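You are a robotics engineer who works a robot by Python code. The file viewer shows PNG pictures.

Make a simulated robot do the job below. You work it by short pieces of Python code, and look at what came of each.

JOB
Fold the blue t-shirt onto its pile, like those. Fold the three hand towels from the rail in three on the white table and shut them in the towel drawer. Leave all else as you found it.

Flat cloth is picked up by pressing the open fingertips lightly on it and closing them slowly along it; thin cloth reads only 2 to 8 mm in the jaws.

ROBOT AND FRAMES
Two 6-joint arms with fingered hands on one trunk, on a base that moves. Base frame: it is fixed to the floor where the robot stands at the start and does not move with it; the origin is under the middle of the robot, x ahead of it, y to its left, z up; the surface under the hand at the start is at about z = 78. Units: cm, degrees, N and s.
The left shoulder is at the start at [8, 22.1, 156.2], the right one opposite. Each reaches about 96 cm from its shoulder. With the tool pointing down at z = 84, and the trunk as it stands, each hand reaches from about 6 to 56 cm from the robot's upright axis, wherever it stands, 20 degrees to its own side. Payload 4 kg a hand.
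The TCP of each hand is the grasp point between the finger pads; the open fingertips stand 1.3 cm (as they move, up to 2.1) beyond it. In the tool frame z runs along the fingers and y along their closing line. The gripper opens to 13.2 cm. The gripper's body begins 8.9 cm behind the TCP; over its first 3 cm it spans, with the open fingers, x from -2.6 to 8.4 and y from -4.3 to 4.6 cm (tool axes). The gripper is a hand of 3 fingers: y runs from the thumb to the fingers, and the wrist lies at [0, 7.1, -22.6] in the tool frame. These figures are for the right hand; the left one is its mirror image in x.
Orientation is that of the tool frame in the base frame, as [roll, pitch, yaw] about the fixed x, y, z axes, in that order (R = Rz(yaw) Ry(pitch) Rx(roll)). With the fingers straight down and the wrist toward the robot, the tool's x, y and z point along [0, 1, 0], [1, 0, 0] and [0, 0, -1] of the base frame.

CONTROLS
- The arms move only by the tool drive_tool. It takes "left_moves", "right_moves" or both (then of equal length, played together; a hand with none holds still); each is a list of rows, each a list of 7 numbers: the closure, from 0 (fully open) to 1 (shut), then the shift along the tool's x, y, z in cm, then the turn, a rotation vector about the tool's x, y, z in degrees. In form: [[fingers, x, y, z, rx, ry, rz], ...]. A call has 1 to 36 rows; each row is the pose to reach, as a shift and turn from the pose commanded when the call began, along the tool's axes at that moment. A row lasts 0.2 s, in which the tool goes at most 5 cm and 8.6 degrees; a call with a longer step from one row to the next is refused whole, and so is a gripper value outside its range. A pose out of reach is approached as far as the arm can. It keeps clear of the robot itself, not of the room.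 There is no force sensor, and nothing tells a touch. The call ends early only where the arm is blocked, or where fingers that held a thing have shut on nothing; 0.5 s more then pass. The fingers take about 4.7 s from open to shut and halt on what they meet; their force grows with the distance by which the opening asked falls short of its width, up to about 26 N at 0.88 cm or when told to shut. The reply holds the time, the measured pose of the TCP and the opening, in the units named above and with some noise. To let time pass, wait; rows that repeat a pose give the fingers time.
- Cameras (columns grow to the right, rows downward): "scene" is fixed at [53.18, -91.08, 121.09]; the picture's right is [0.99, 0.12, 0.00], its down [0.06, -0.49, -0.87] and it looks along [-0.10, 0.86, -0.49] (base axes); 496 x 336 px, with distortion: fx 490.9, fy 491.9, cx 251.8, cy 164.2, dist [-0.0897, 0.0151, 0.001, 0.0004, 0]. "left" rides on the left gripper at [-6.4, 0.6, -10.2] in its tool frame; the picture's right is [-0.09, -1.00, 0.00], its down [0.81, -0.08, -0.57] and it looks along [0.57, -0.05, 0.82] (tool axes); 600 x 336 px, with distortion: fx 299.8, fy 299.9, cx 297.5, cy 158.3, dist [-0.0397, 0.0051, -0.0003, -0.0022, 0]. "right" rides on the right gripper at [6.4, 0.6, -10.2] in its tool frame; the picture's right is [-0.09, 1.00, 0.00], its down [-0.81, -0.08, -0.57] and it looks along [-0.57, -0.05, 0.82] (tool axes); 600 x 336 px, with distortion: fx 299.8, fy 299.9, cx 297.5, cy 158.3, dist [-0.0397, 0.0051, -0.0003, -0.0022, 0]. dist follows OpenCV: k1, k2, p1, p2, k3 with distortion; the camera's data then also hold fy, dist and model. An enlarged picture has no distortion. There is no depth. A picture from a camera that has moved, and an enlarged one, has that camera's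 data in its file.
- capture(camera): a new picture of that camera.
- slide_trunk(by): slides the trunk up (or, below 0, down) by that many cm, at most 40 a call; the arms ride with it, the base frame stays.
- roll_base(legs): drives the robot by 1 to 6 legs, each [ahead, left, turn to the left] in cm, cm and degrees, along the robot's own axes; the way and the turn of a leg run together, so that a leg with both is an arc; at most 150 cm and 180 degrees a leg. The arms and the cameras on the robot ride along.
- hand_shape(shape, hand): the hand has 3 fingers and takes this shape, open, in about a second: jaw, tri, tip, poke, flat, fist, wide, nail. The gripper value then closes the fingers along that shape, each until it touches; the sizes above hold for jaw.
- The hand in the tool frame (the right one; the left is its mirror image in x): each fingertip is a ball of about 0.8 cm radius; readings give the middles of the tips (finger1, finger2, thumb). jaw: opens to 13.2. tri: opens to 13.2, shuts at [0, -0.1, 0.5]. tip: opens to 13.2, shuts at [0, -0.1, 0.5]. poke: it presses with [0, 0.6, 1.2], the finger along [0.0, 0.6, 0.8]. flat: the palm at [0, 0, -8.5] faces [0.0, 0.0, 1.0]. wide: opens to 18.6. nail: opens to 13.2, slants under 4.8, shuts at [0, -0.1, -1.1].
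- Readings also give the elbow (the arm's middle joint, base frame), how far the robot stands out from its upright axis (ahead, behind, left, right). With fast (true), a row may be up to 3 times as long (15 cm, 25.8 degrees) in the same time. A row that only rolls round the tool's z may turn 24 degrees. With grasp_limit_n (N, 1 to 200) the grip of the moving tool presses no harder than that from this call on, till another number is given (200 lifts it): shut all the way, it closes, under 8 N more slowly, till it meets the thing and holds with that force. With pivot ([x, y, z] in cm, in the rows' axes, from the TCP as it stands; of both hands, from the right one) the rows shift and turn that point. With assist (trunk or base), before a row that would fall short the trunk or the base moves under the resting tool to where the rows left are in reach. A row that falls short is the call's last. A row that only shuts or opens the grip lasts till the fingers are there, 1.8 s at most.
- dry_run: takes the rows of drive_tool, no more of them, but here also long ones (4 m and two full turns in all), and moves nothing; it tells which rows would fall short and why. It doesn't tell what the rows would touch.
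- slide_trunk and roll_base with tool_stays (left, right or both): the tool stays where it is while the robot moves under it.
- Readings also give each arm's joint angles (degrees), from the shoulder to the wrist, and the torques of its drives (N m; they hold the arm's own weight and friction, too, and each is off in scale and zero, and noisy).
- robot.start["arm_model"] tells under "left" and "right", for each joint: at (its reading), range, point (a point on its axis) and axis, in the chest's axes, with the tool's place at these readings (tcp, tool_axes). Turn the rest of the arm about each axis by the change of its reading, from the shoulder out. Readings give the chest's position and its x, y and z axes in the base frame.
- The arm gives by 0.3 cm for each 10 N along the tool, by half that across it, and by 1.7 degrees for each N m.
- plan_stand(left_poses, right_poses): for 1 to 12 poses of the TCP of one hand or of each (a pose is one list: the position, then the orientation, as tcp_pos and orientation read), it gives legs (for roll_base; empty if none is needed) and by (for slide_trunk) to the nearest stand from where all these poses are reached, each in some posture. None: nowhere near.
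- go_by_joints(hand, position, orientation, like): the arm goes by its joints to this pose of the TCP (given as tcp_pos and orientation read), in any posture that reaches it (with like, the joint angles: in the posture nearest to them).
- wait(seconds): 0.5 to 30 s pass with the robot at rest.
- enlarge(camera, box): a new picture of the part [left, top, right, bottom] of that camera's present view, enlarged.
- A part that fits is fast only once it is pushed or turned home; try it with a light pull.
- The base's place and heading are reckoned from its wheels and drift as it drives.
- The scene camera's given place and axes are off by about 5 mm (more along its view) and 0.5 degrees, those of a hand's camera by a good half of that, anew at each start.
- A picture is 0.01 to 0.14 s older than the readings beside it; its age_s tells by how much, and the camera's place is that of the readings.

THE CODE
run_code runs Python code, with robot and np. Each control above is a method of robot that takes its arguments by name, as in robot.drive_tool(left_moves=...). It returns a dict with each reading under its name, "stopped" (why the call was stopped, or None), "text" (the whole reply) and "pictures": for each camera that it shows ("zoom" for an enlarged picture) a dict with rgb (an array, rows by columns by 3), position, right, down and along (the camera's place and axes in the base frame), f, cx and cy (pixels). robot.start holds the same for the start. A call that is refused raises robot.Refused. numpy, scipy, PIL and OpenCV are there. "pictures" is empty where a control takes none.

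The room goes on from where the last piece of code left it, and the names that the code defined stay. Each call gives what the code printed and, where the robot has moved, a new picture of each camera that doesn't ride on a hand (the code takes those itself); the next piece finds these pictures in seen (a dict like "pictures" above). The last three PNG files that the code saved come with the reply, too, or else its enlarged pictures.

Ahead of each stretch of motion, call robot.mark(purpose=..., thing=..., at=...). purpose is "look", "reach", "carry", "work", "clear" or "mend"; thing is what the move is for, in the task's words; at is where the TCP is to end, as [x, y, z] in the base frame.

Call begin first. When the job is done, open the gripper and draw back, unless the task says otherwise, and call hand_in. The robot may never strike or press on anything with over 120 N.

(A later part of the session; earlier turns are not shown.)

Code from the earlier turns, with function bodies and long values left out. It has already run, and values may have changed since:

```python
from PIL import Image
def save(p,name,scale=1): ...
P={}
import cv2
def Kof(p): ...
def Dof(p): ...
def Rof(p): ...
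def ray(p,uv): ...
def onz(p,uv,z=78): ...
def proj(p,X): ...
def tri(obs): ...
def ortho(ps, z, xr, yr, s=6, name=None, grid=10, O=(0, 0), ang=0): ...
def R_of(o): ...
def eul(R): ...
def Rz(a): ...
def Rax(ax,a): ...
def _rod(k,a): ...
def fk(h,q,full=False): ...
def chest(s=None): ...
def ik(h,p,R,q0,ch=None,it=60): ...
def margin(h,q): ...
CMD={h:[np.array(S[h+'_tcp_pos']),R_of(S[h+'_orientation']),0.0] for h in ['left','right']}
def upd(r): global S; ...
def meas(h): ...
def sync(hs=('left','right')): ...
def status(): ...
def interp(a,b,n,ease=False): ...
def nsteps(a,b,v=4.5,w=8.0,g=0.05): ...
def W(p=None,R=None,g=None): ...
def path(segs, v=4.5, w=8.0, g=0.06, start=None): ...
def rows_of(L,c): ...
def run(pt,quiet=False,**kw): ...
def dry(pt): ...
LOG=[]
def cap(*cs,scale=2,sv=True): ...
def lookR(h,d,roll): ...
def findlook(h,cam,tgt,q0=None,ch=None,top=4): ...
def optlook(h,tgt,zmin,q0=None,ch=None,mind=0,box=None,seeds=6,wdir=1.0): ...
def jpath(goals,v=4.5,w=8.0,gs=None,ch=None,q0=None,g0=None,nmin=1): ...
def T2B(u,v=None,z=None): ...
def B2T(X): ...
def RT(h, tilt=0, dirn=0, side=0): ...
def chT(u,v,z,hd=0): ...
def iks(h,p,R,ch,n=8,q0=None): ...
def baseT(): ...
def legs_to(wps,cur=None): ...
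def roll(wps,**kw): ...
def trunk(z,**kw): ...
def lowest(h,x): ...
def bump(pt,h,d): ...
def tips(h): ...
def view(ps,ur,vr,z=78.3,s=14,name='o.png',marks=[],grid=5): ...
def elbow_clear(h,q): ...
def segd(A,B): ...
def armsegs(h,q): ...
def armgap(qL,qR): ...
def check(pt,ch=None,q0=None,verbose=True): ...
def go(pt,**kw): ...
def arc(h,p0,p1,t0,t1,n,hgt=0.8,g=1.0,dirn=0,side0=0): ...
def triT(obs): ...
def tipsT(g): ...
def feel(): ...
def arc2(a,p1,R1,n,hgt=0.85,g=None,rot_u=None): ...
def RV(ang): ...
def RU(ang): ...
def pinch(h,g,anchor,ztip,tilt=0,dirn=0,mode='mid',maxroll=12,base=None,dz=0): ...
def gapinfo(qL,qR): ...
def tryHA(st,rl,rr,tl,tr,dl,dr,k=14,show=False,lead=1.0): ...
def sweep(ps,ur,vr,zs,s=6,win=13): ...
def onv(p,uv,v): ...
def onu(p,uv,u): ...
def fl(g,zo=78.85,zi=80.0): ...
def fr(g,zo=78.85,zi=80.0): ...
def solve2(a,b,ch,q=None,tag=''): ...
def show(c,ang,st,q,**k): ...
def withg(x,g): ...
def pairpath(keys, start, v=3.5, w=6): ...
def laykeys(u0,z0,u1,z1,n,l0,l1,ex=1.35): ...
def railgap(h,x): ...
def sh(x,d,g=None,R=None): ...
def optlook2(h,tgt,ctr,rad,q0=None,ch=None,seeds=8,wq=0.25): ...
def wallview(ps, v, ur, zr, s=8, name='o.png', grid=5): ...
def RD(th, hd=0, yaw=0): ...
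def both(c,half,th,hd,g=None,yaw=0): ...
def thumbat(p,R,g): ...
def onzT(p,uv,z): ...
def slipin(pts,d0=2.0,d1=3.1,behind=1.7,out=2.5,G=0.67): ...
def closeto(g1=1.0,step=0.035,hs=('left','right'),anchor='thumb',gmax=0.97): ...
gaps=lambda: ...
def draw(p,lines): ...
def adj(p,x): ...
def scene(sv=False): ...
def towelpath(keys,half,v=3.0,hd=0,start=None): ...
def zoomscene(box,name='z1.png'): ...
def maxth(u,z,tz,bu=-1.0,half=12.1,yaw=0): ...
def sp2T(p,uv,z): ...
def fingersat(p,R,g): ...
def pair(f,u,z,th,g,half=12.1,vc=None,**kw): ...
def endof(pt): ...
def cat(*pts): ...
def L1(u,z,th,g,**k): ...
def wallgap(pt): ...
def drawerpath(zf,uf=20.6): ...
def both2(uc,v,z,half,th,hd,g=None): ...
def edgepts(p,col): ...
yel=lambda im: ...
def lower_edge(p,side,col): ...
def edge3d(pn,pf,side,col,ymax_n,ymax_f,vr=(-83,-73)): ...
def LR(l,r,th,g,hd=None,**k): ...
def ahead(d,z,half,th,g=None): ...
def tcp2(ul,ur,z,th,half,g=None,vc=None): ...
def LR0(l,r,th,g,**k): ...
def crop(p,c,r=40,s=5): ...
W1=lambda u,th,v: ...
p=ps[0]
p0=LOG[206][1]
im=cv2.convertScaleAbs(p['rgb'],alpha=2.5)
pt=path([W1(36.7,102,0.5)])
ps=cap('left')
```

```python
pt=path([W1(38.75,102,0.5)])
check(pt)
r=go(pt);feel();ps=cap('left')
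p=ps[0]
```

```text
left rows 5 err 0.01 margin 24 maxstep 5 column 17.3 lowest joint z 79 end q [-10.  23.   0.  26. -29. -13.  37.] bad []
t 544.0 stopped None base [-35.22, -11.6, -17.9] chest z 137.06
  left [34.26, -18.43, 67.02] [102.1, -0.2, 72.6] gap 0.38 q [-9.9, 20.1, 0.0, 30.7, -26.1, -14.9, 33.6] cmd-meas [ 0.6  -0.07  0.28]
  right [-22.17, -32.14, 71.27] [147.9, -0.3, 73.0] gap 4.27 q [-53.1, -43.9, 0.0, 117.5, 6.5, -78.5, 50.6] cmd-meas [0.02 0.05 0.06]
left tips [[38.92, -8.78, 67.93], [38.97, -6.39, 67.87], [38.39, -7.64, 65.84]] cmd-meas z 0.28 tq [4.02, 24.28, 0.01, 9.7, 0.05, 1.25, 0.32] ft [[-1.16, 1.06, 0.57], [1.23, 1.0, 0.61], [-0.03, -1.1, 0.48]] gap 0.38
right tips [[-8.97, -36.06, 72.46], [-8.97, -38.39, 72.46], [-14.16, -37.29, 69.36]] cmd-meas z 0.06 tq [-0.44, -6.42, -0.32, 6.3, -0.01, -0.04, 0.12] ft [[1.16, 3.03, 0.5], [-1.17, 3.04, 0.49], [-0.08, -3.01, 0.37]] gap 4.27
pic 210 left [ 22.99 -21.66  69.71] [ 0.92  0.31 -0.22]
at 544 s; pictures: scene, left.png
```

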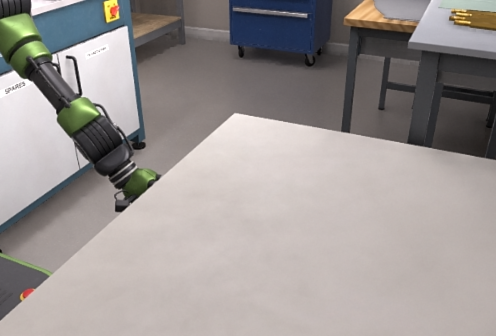

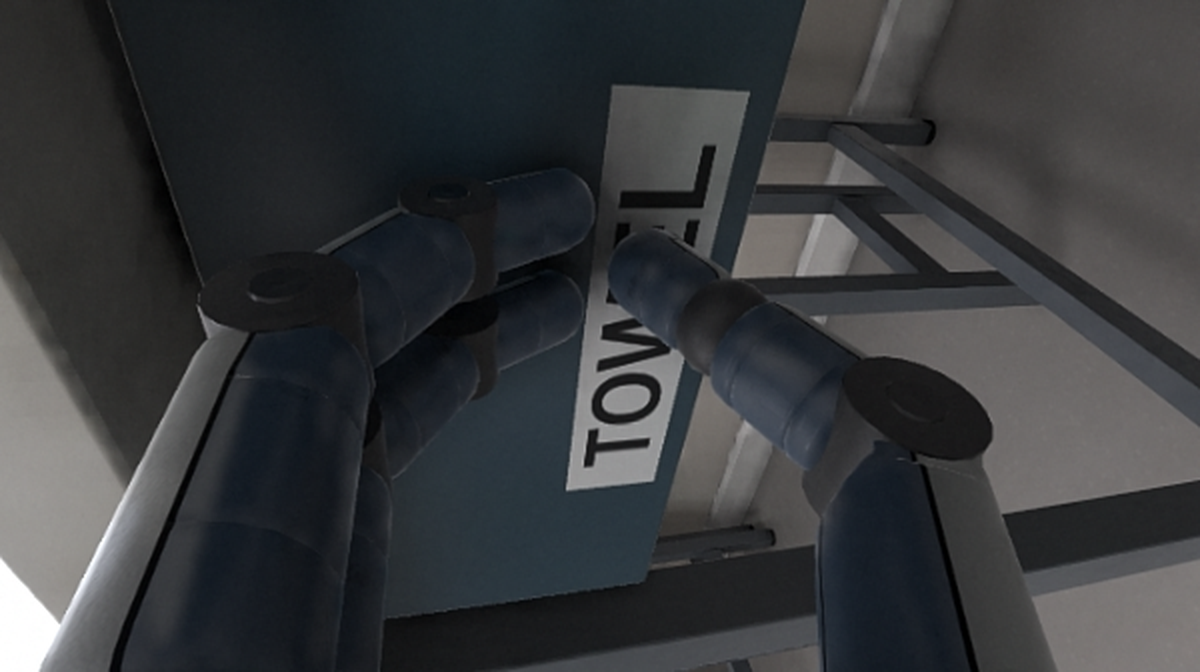

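```python
print('face top',sp2T(p,(112,10),74.6),sp2T(p,(200,275),74.6),'bottom',sp2T(p,(647,582),63.3),sp2T(p,(803,10),63.3))
print('table lower edge',sp2T(p,(3,245),75.4),sp2T(p,(125,478),75.4),'upper',sp2T(p,(3,562),78),sp2T(p,(58,625),78))
p9=LOG[209][1];print('prev: lower',sp2T(p9,(5,10),75.4),sp2T(p9,(165,400),75.4),'upper',sp2T(p9,(3,390),78),sp2T(p9,(100,530),78))
p2=LOG[82][1];print('shut before: face top',sp2T(p2,(200,10),74.6),sp2T(p2,(257,245),74.6),'lower',sp2T(p2,(92,10),75.4),sp2T(p2,(207,365),75.4),'upper',sp2T(p2,(3,215),78),sp2T(p2,(145,505),78))
im=cv2.convertScaleAbs(p['rgb'],alpha=2.5);Image.fromarray(im).resize((1200,672)).save('c.png')
```

```text
face top [[ 39.4 -12.1  74.6]] [[39.6 -7.4 74.6]] bottom [[39.9  6.7 63.3]] [[ 39.3 -12.8  63.3]]
table lower edge [[36.4 -9.8 75.4]] [[36.3 -5.4 75.4]] upper [[36.3 -3.5 78. ]] [[36.3 -1.2 78. ]]
prev: lower [[ 36.3 -12.2  75.4]] [[36.2 -5.3 75.4]] upper [[36.2 -5.8 78. ]] [[36.4 -1.3 78. ]]
shut before: face top [[ 37.1 -25.9  74.6]] [[ 37.1 -21.2  74.6]] lower [[ 35.5 -26.1  75.4]] [[ 35.4 -19.2  75.4]] upper [[ 35.3 -22.6  78. ]] [[ 35.1 -14.7  78. ]]
at 544 s; pictures: c.png
```

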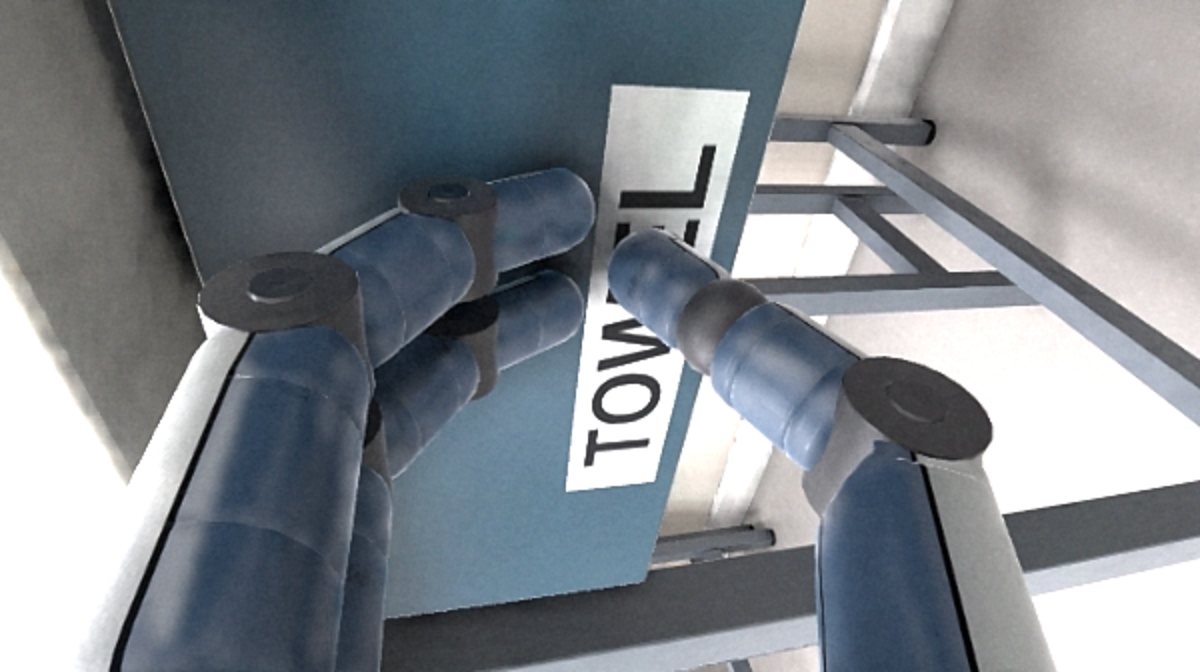

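```python
p1=LOG[81][1];print('shut: face top',sp2T(p1,(350,10),74.6),sp2T(p1,(366,160),74.6),sp2T(p1,(410,520),74.6),'lower',sp2T(p1,(298,10),75.4),sp2T(p1,(322,160),75.4),'upper',sp2T(p1,(213,10),78),sp2T(p1,(258,210),78))
pt=path([W1(40.0,104,0.45)])
check(pt)
r=go(pt);feel();ps=cap('left')
p=ps[0]
```

```text
shut: face top [[ 38.9 -23.5  74.6]] [[ 38.6 -17.9  74.6]] [[38.1  5.1 74.6]] lower [[ 35.3 -24.   75.4]] [[ 35.3 -19.1  75.4]] upper [[ 35.6 -23.8  78. ]] [[ 35.5 -17.1  78. ]]
left rows 3 err 0.01 margin 17 maxstep 6 column 17.3 lowest joint z 79 end q [ -9.  28.   0.  19. -28. -13.  36.] bad []
t 545.3 stopped None base [-35.25, -11.59, -17.9] chest z 137.06
  left [34.78, -18.51, 66.86] [103.6, 0.1, 72.5] gap 0.54 q [-9.4, 22.9, 0.0, 26.4, -23.0, -14.6, 30.4] cmd-meas [ 1.28 -0.36  0.44]
  right [-22.34, -32.07, 71.3] [147.7, -0.3, 73.0] gap 4.27 q [-53.1, -43.8, 0.0, 117.5, 6.5, -78.4, 50.6] cmd-meas [ 0.19 -0.02  0.03]
left tips [[39.3, -8.74, 67.6], [39.2, -6.42, 67.55], [38.88, -7.57, 65.68]] cmd-meas z 0.44 tq [2.62, 31.23, 0.82, 12.12, -0.04, 1.57, -0.13] ft [[-1.2, 0.87, 0.45], [1.12, 0.79, 0.34], [-0.03, -1.1, 0.48]] gap 0.54
right tips [[-9.16, -36.05, 72.5], [-9.16, -38.38, 72.5], [-14.33, -37.27, 69.38]] cmd-meas z 0.03 tq [-0.19, -6.25, 0.01, 6.34, 0.02, -0.05, 0.1] ft [[1.16, 3.03, 0.5], [-1.17, 3.04, 0.49], [-0.08, -3.01, 0.37]] gap 4.27
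pic 211 left [ 23.56 -21.72  69.84] [ 0.92  0.31 -0.25]
at 545 s; pictures: scene, left.png
```

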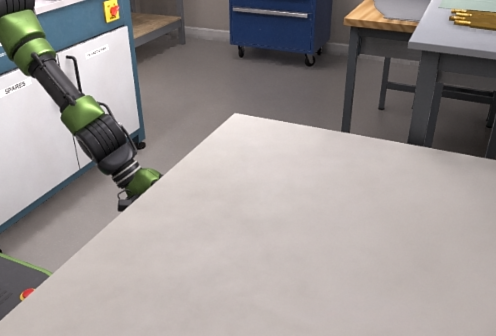

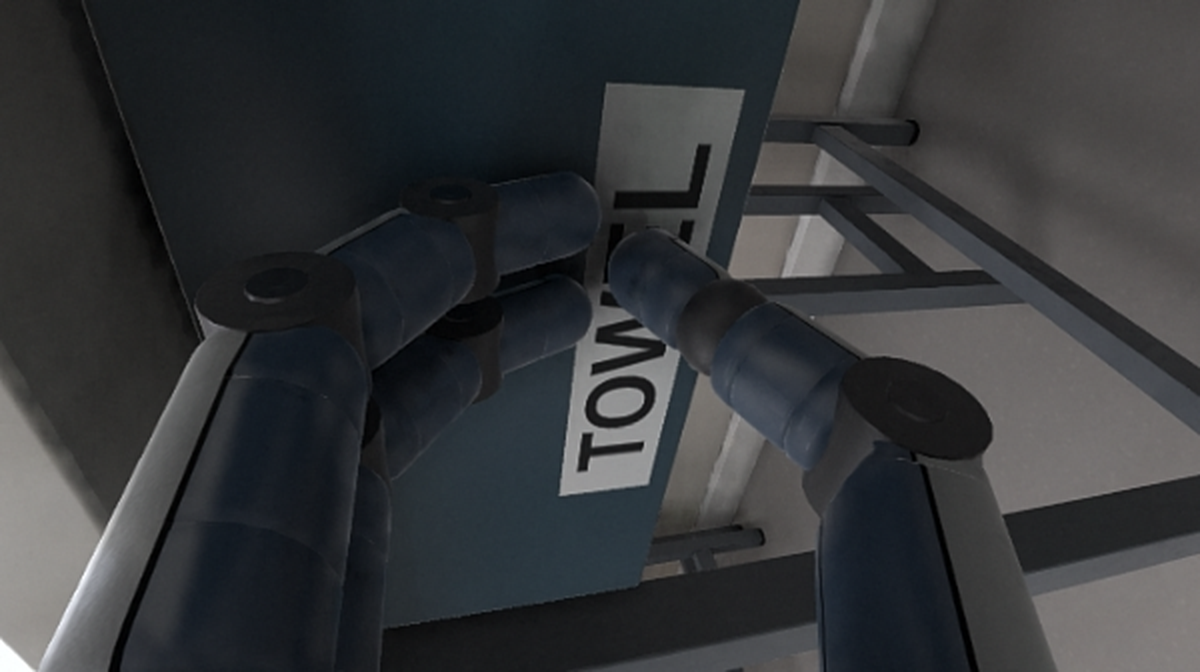

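```python
print(CMD)
status()
```

```text
{'left': [array([ 36.06, -18.87,  67.3 ]), array([[ 0.29,  0.23,  0.93],
       [ 0.96, -0.07, -0.28],
       [ 0.  ,  0.97, -0.24]]), 0.97], 'right': [array([-22.15, -32.09,  71.33]), array([[ 0.29,  0.81,  0.51],
       [ 0.96, -0.25, -0.15],
       [ 0.01,  0.53, -0.85]]), 0.67]}
t 545.3 stopped None base [-35.25, -11.59, -17.9] chest z 137.06
  left [34.78, -18.51, 66.86] [103.6, 0.1, 72.5] gap 0.54 q [-9.4, 22.9, 0.0, 26.4, -23.0, -14.6, 30.4] cmd-meas [ 1.28 -0.36  0.44]
  right [-22.34, -32.07, 71.3] [147.7, -0.3, 73.0] gap 4.27 q [-53.1, -43.8, 0.0, 117.5, 6.5, -78.4, 50.6] cmd-meas [ 0.19 -0.02  0.03]
at 545 s; pictures: none, as the robot has not moved
```

```python
robot.mark(purpose='clear',thing='towel drawer',at=[float(x) for x in T2B(12,-7.5,70)])
pt=path([W1(30,104,1.8),{'left':[T2B(12,-7.5,70),RD(112),0.0],'right':[None,None,0.0],'g':0.1}])
print(len(pt['left']))
go(pt)
status()
cap('left','right')
```

```text
16
t 549.2 stopped None base [-35.22, -11.6, -17.9] chest z 137.06
  left [9.33, -10.72, 69.96] [111.9, 0.0, 73.0] gap 12.98 q [-24.7, -25.0, 0.0, 92.6, -17.3, -43.2, 35.7] cmd-meas [-0.05  0.04  0.04]
  right [-22.12, -32.11, 71.27] [147.9, -0.3, 73.0] gap 13.2 q [-53.1, -43.9, 0.0, 117.6, 6.5, -78.5, 50.6] cmd-meas [-0.03  0.02  0.06]
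t 549.2 stopped None base [-35.22, -11.6, -17.9] chest z 137.06
  left [9.33, -10.72, 69.96] [111.9, 0.0, 73.0] gap 12.98 q [-24.7, -25.0, 0.0, 92.6, -17.3, -43.2, 35.7] cmd-meas [-0.05  0.04  0.04]
  right [-22.12, -32.11, 71.27] [147.9, -0.3, 73.0] gap 13.2 q [-53.1, -43.9, 0.0, 117.6, 6.5, -78.5, 50.6] cmd-meas [-0.03  0.02  0.06]
pic 212 left [ -1.35 -14.19  74.3 ] [ 0.87  0.33 -0.36]
pic 213 right [-24.95 -24.64  80.18] [ 0.2  -0.66 -0.72]
at 549 s; pictures: scene, left.png, right.png
```

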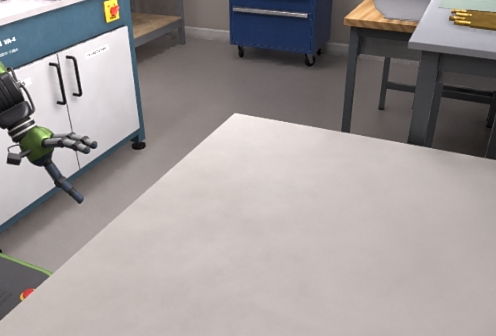

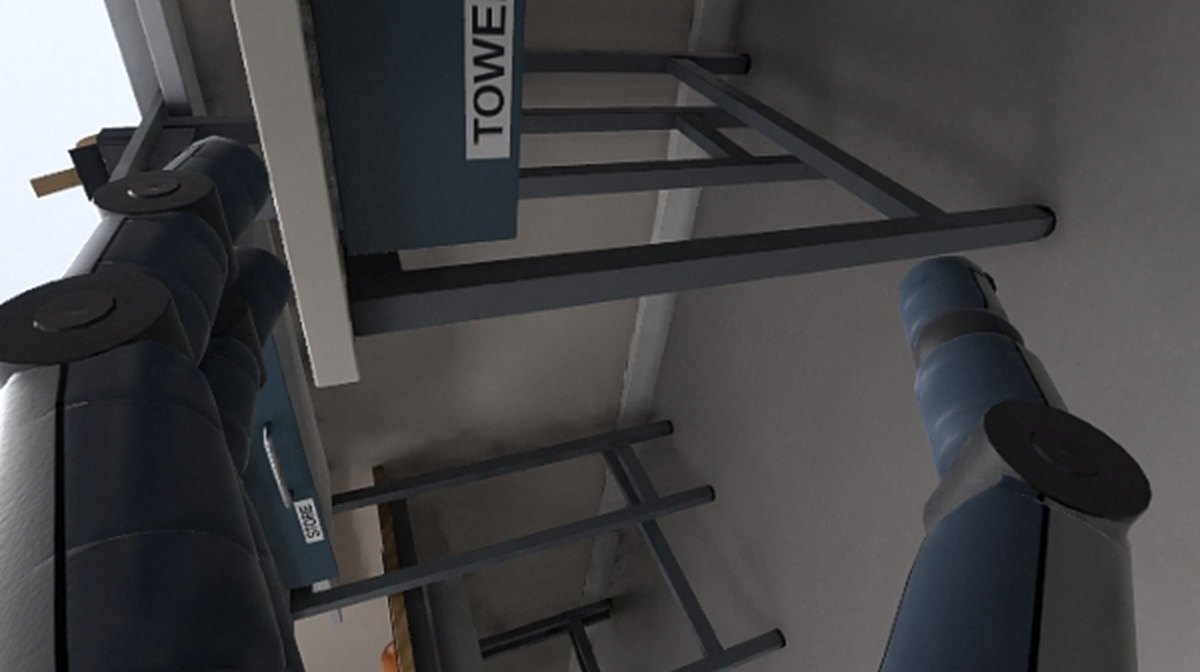

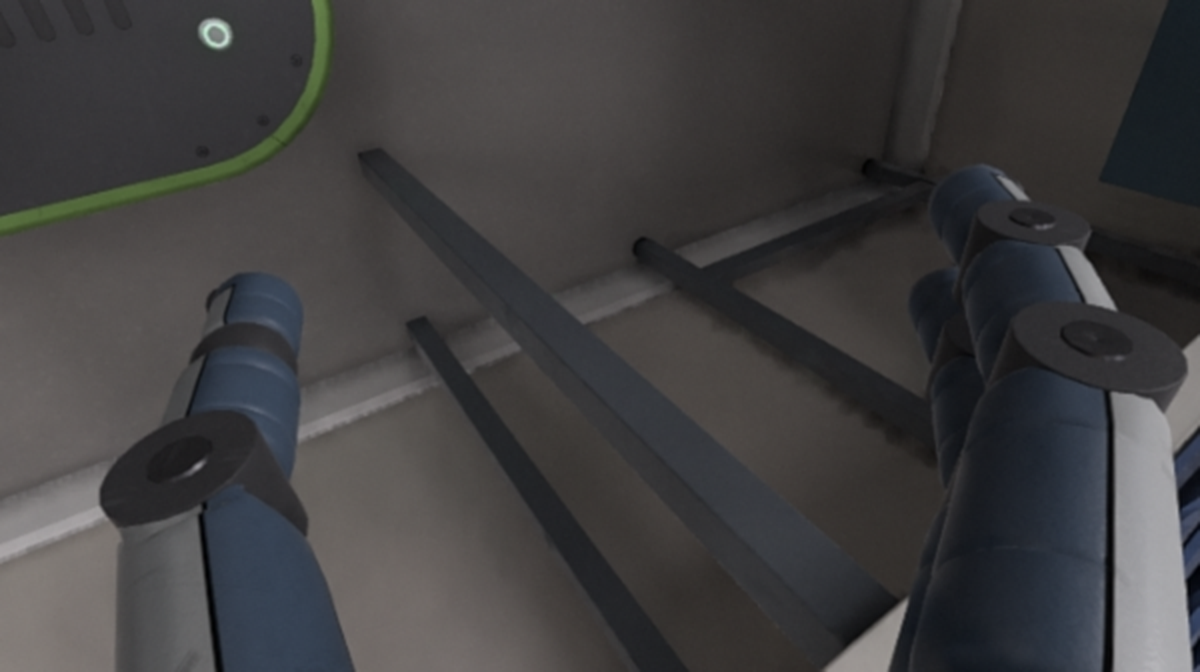

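```python
from PIL import Image
r=robot.enlarge(camera='left',box=[100,0,280,170])
z=r['pictures']['zoom']
im=z['rgb'].astype(float)
im=(255*(im/255)**0.6).astype(np.uint8)
Image.fromarray(im).rotate(-90,expand=True).save('z1.png')
p=P['left']
for uv in [(346,254),(516,237),(358,382),(315,386)]:
    print(uv,[ (zz,np.round(sp2T(p,uv,zz),1)) for zz in (75,62,60)])
```

```text
(346, 254) [(75, array([[50.1, 12.1, 75. ]])), (62, array([[-826.5, -472. ,   62. ]])), (60, array([[-961.3, -546.5,   60. ]]))]
(516, 237) [(75, array([[  0.5, -15.3,  75. ]])), (62, array([[44.7,  9.2, 62. ]])), (60, array([[51.5, 12.9, 60. ]]))]
(358, 382) [(75, array([[24.8,  4.6, 75. ]])), (62, array([[-382.6, -340.7,   62. ]])), (60, array([[-445.3, -393.9,   60. ]]))]
(315, 386) [(75, array([[ 9.1, -8.7, 75. ]])), (62, array([[-107.3, -106.4,   62. ]])), (60, array([[-125.2, -121.5,   60. ]]))]
at 549 s; pictures: z1.png
```

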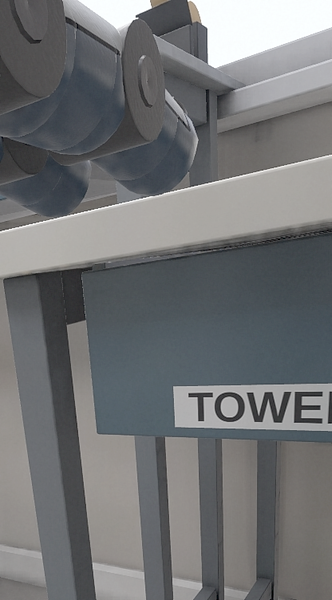

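```python
for i in range(204,214):
    c,p=LOG[i];print(i,c,np.round(B2T(np.array(p['position'])),1),np.round(p['along'],2))
ims=[Image.fromarray((255*(LOG[i][1]['rgb']/255.)**0.6).astype(np.uint8)) for i in range(206,213) if LOG[i][0]=='left']
W=Image.new('RGB',(1200,336*((len(ims)+1)//2)))
for k,im in enumerate(ims): W.paste(im,(600*(k%2),336*(k//2)))
W.save('cmp.png')
```

```text
204 left [ 12.4 -12.4  91.8] [ 0.54  0.43 -0.72]
205 right [ 12.4 -30.8  91.8] [ 0.21 -0.66 -0.72]
206 left [-11.3 -14.   71.5] [ 0.88  0.33 -0.33]
207 right [-16.6 -30.8  80.2] [ 0.2  -0.66 -0.72]
208 left [ 24.7 -13.9  69.7] [ 0.92  0.31 -0.22]
209 left [ 26.2 -14.   69.7] [ 0.92  0.31 -0.22]
210 left [ 28.3 -14.   69.7] [ 0.92  0.31 -0.22]
211 left [ 28.9 -13.9  69.8] [ 0.92  0.31 -0.25]
212 left [  2.9 -14.   74.3] [ 0.87  0.33 -0.36]
213 right [-16.7 -30.9  80.2] [ 0.2  -0.66 -0.72]
at 549 s; pictures: cmp.png
```

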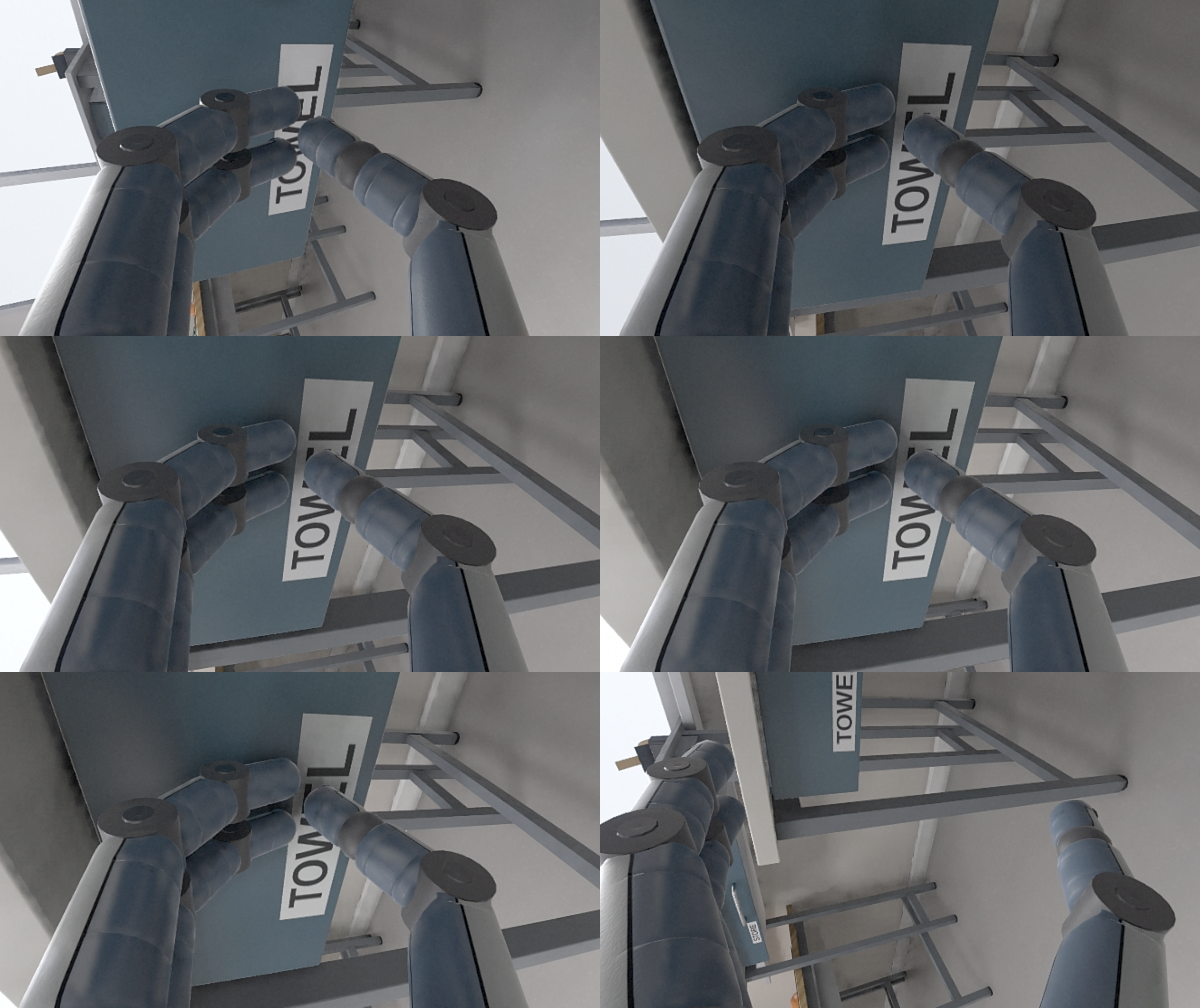

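```python
def onu(p,uv,u):
    a=np.array(B2T(np.array(p['position'],float))).ravel()
    zt=a[2]-5
    b=np.array(B2T(onz(p,np.array(uv,float),zt))).ravel()
    d=b-a
    return a+d*(u-a[0])/d[0]
pa=LOG[211][1];pb=LOG[212][1]
pairs=[((281,918-672),(466/2,159/2)),((325,915-672),(509/2,158/2)),((320,962-672),(516/2,237/2))]
for ua,ub in pairs:
    A=onu(pa,ua,39.8)
    best=min(((np.linalg.norm(onu(pb,ub,u)[1:]-A[1:]),u) for u in np.arange(34,45,0.1)))
    print(np.round(A,1),np.round(onu(pb,ub,39.8),1),np.round(best,2))
```

```text
[39.8  0.1 66.8] [39.8  0.5 66.9] [ 0.22 39.1 ]
[39.8  0.4 64.1] [39.8  0.6 64. ] [ 0.07 39.4 ]
[39.8  5.5 63.6] [39.8  6.5 63.4] [ 0.25 38.4 ]
at 549 s; pictures: none, as the robot has not moved
```

```python
import cv2
def crop(p,cx,cy,r=20,s=8):
    im=(255*(p['rgb']/255.)**0.5).astype(np.uint8)
    M=np.array([[s,0,-(cx-r)*s],[0,s,-(cy-r)*s]],float)
    o=cv2.warpAffine(im,M,(2*r*s,2*r*s),flags=cv2.INTER_CUBIC)
    o=cv2.normalize(o,None,0,255,cv2.NORM_MINMAX)
    cv2.drawMarker(o,(r*s,r*s),(255,0,0),cv2.MARKER_CROSS,14,1)
    return o
fa=[(281,246),(325,243),(320,290),(456,66)]
fb=[(233,79.5),(254.5,79),(258,118.5),(374,32)]
W=np.vstack([np.hstack([crop(pa,*f,r=18) for f in fa]),np.hstack([crop(pb,*f,r=18) for f in fb])])
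Image.fromarray(W).save('cr.png')
```

```text
at 549 s; pictures: cr.png
```

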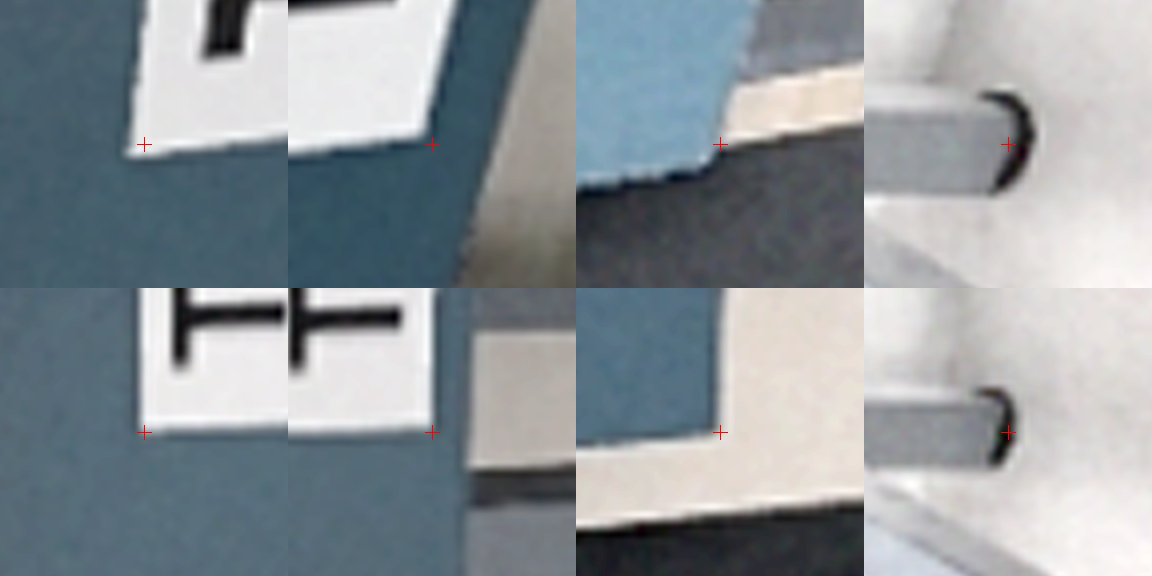

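```python
fa=[(279,247.6),(324,241.8),(318.7,292.3)]
fb=[(232.5,79.4),(254.5,78.6),(257.7,118.7)]
for ua,ub in zip(fa,fb):
    A=onu(pa,ua,39.8)
    best=min(((np.linalg.norm(onu(pb,ub,u)[1:]-A[1:]),u) for u in np.arange(34,45,0.05)))
    st=min(((np.linalg.norm(onu(pb,ub,u)[1:]-onu(pa,ua,u)[1:]),u) for u in np.arange(34,45,0.05)))
    print(np.round(A,2),np.round(onu(pb,ub,39.8),2),np.round(best,2),'static',np.round(st,2))
print(B2T(onz(pa,np.array([454.5,72.]),0)),B2T(onz(pb,np.array([372.7,36.2]),0)))
# the same label corners in the earlier pushing pictures
for i in (208,209,210,211):
    p=LOG[i][1];g=cv2.cvtColor(p['rgb'],cv2.COLOR_RGB2GRAY).astype(np.float32)
    c=cv2.cornerSubPix(g,np.array([[[282,245]]],np.float32) if i<211 else np.array([[[279,247]]],np.float32),(4,4),(-1,-1),(3,40,0.01))[0,0]
    u=B2T(np.array(p['position'],float)).ravel()[0]+10.9
    print(i,c,np.round(onu(p,c,u),2))
```

```text
[39.8   0.21 66.93] [39.8   0.46 66.92] [ 0.11 39.3 ] static [ 0.03 40.1 ]
[39.8   0.24 64.17] [39.8   0.51 64.04] [ 0.05 39.2 ] static [ 0.06 40.1 ]
[39.8   5.82 63.71] [39.8   6.49 63.49] [ 0.12 38.7 ] static [ 0.07 40.35]
[[103.16  10.8    0.  ]] [[102.97  10.51   0.  ]]
208 [281.6  244.44] [35.64 -0.1  67.  ]
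209 [281.72 244.86] [37.09 -0.11 66.99]
210 [282.38 244.84] [39.22 -0.13 66.98]
211 [279.28 247.56] [39.78  0.19 66.91]
at 549 s; pictures: none, as the robot has not moved
```

Request:
hand_in()

```text
Handed in.
```

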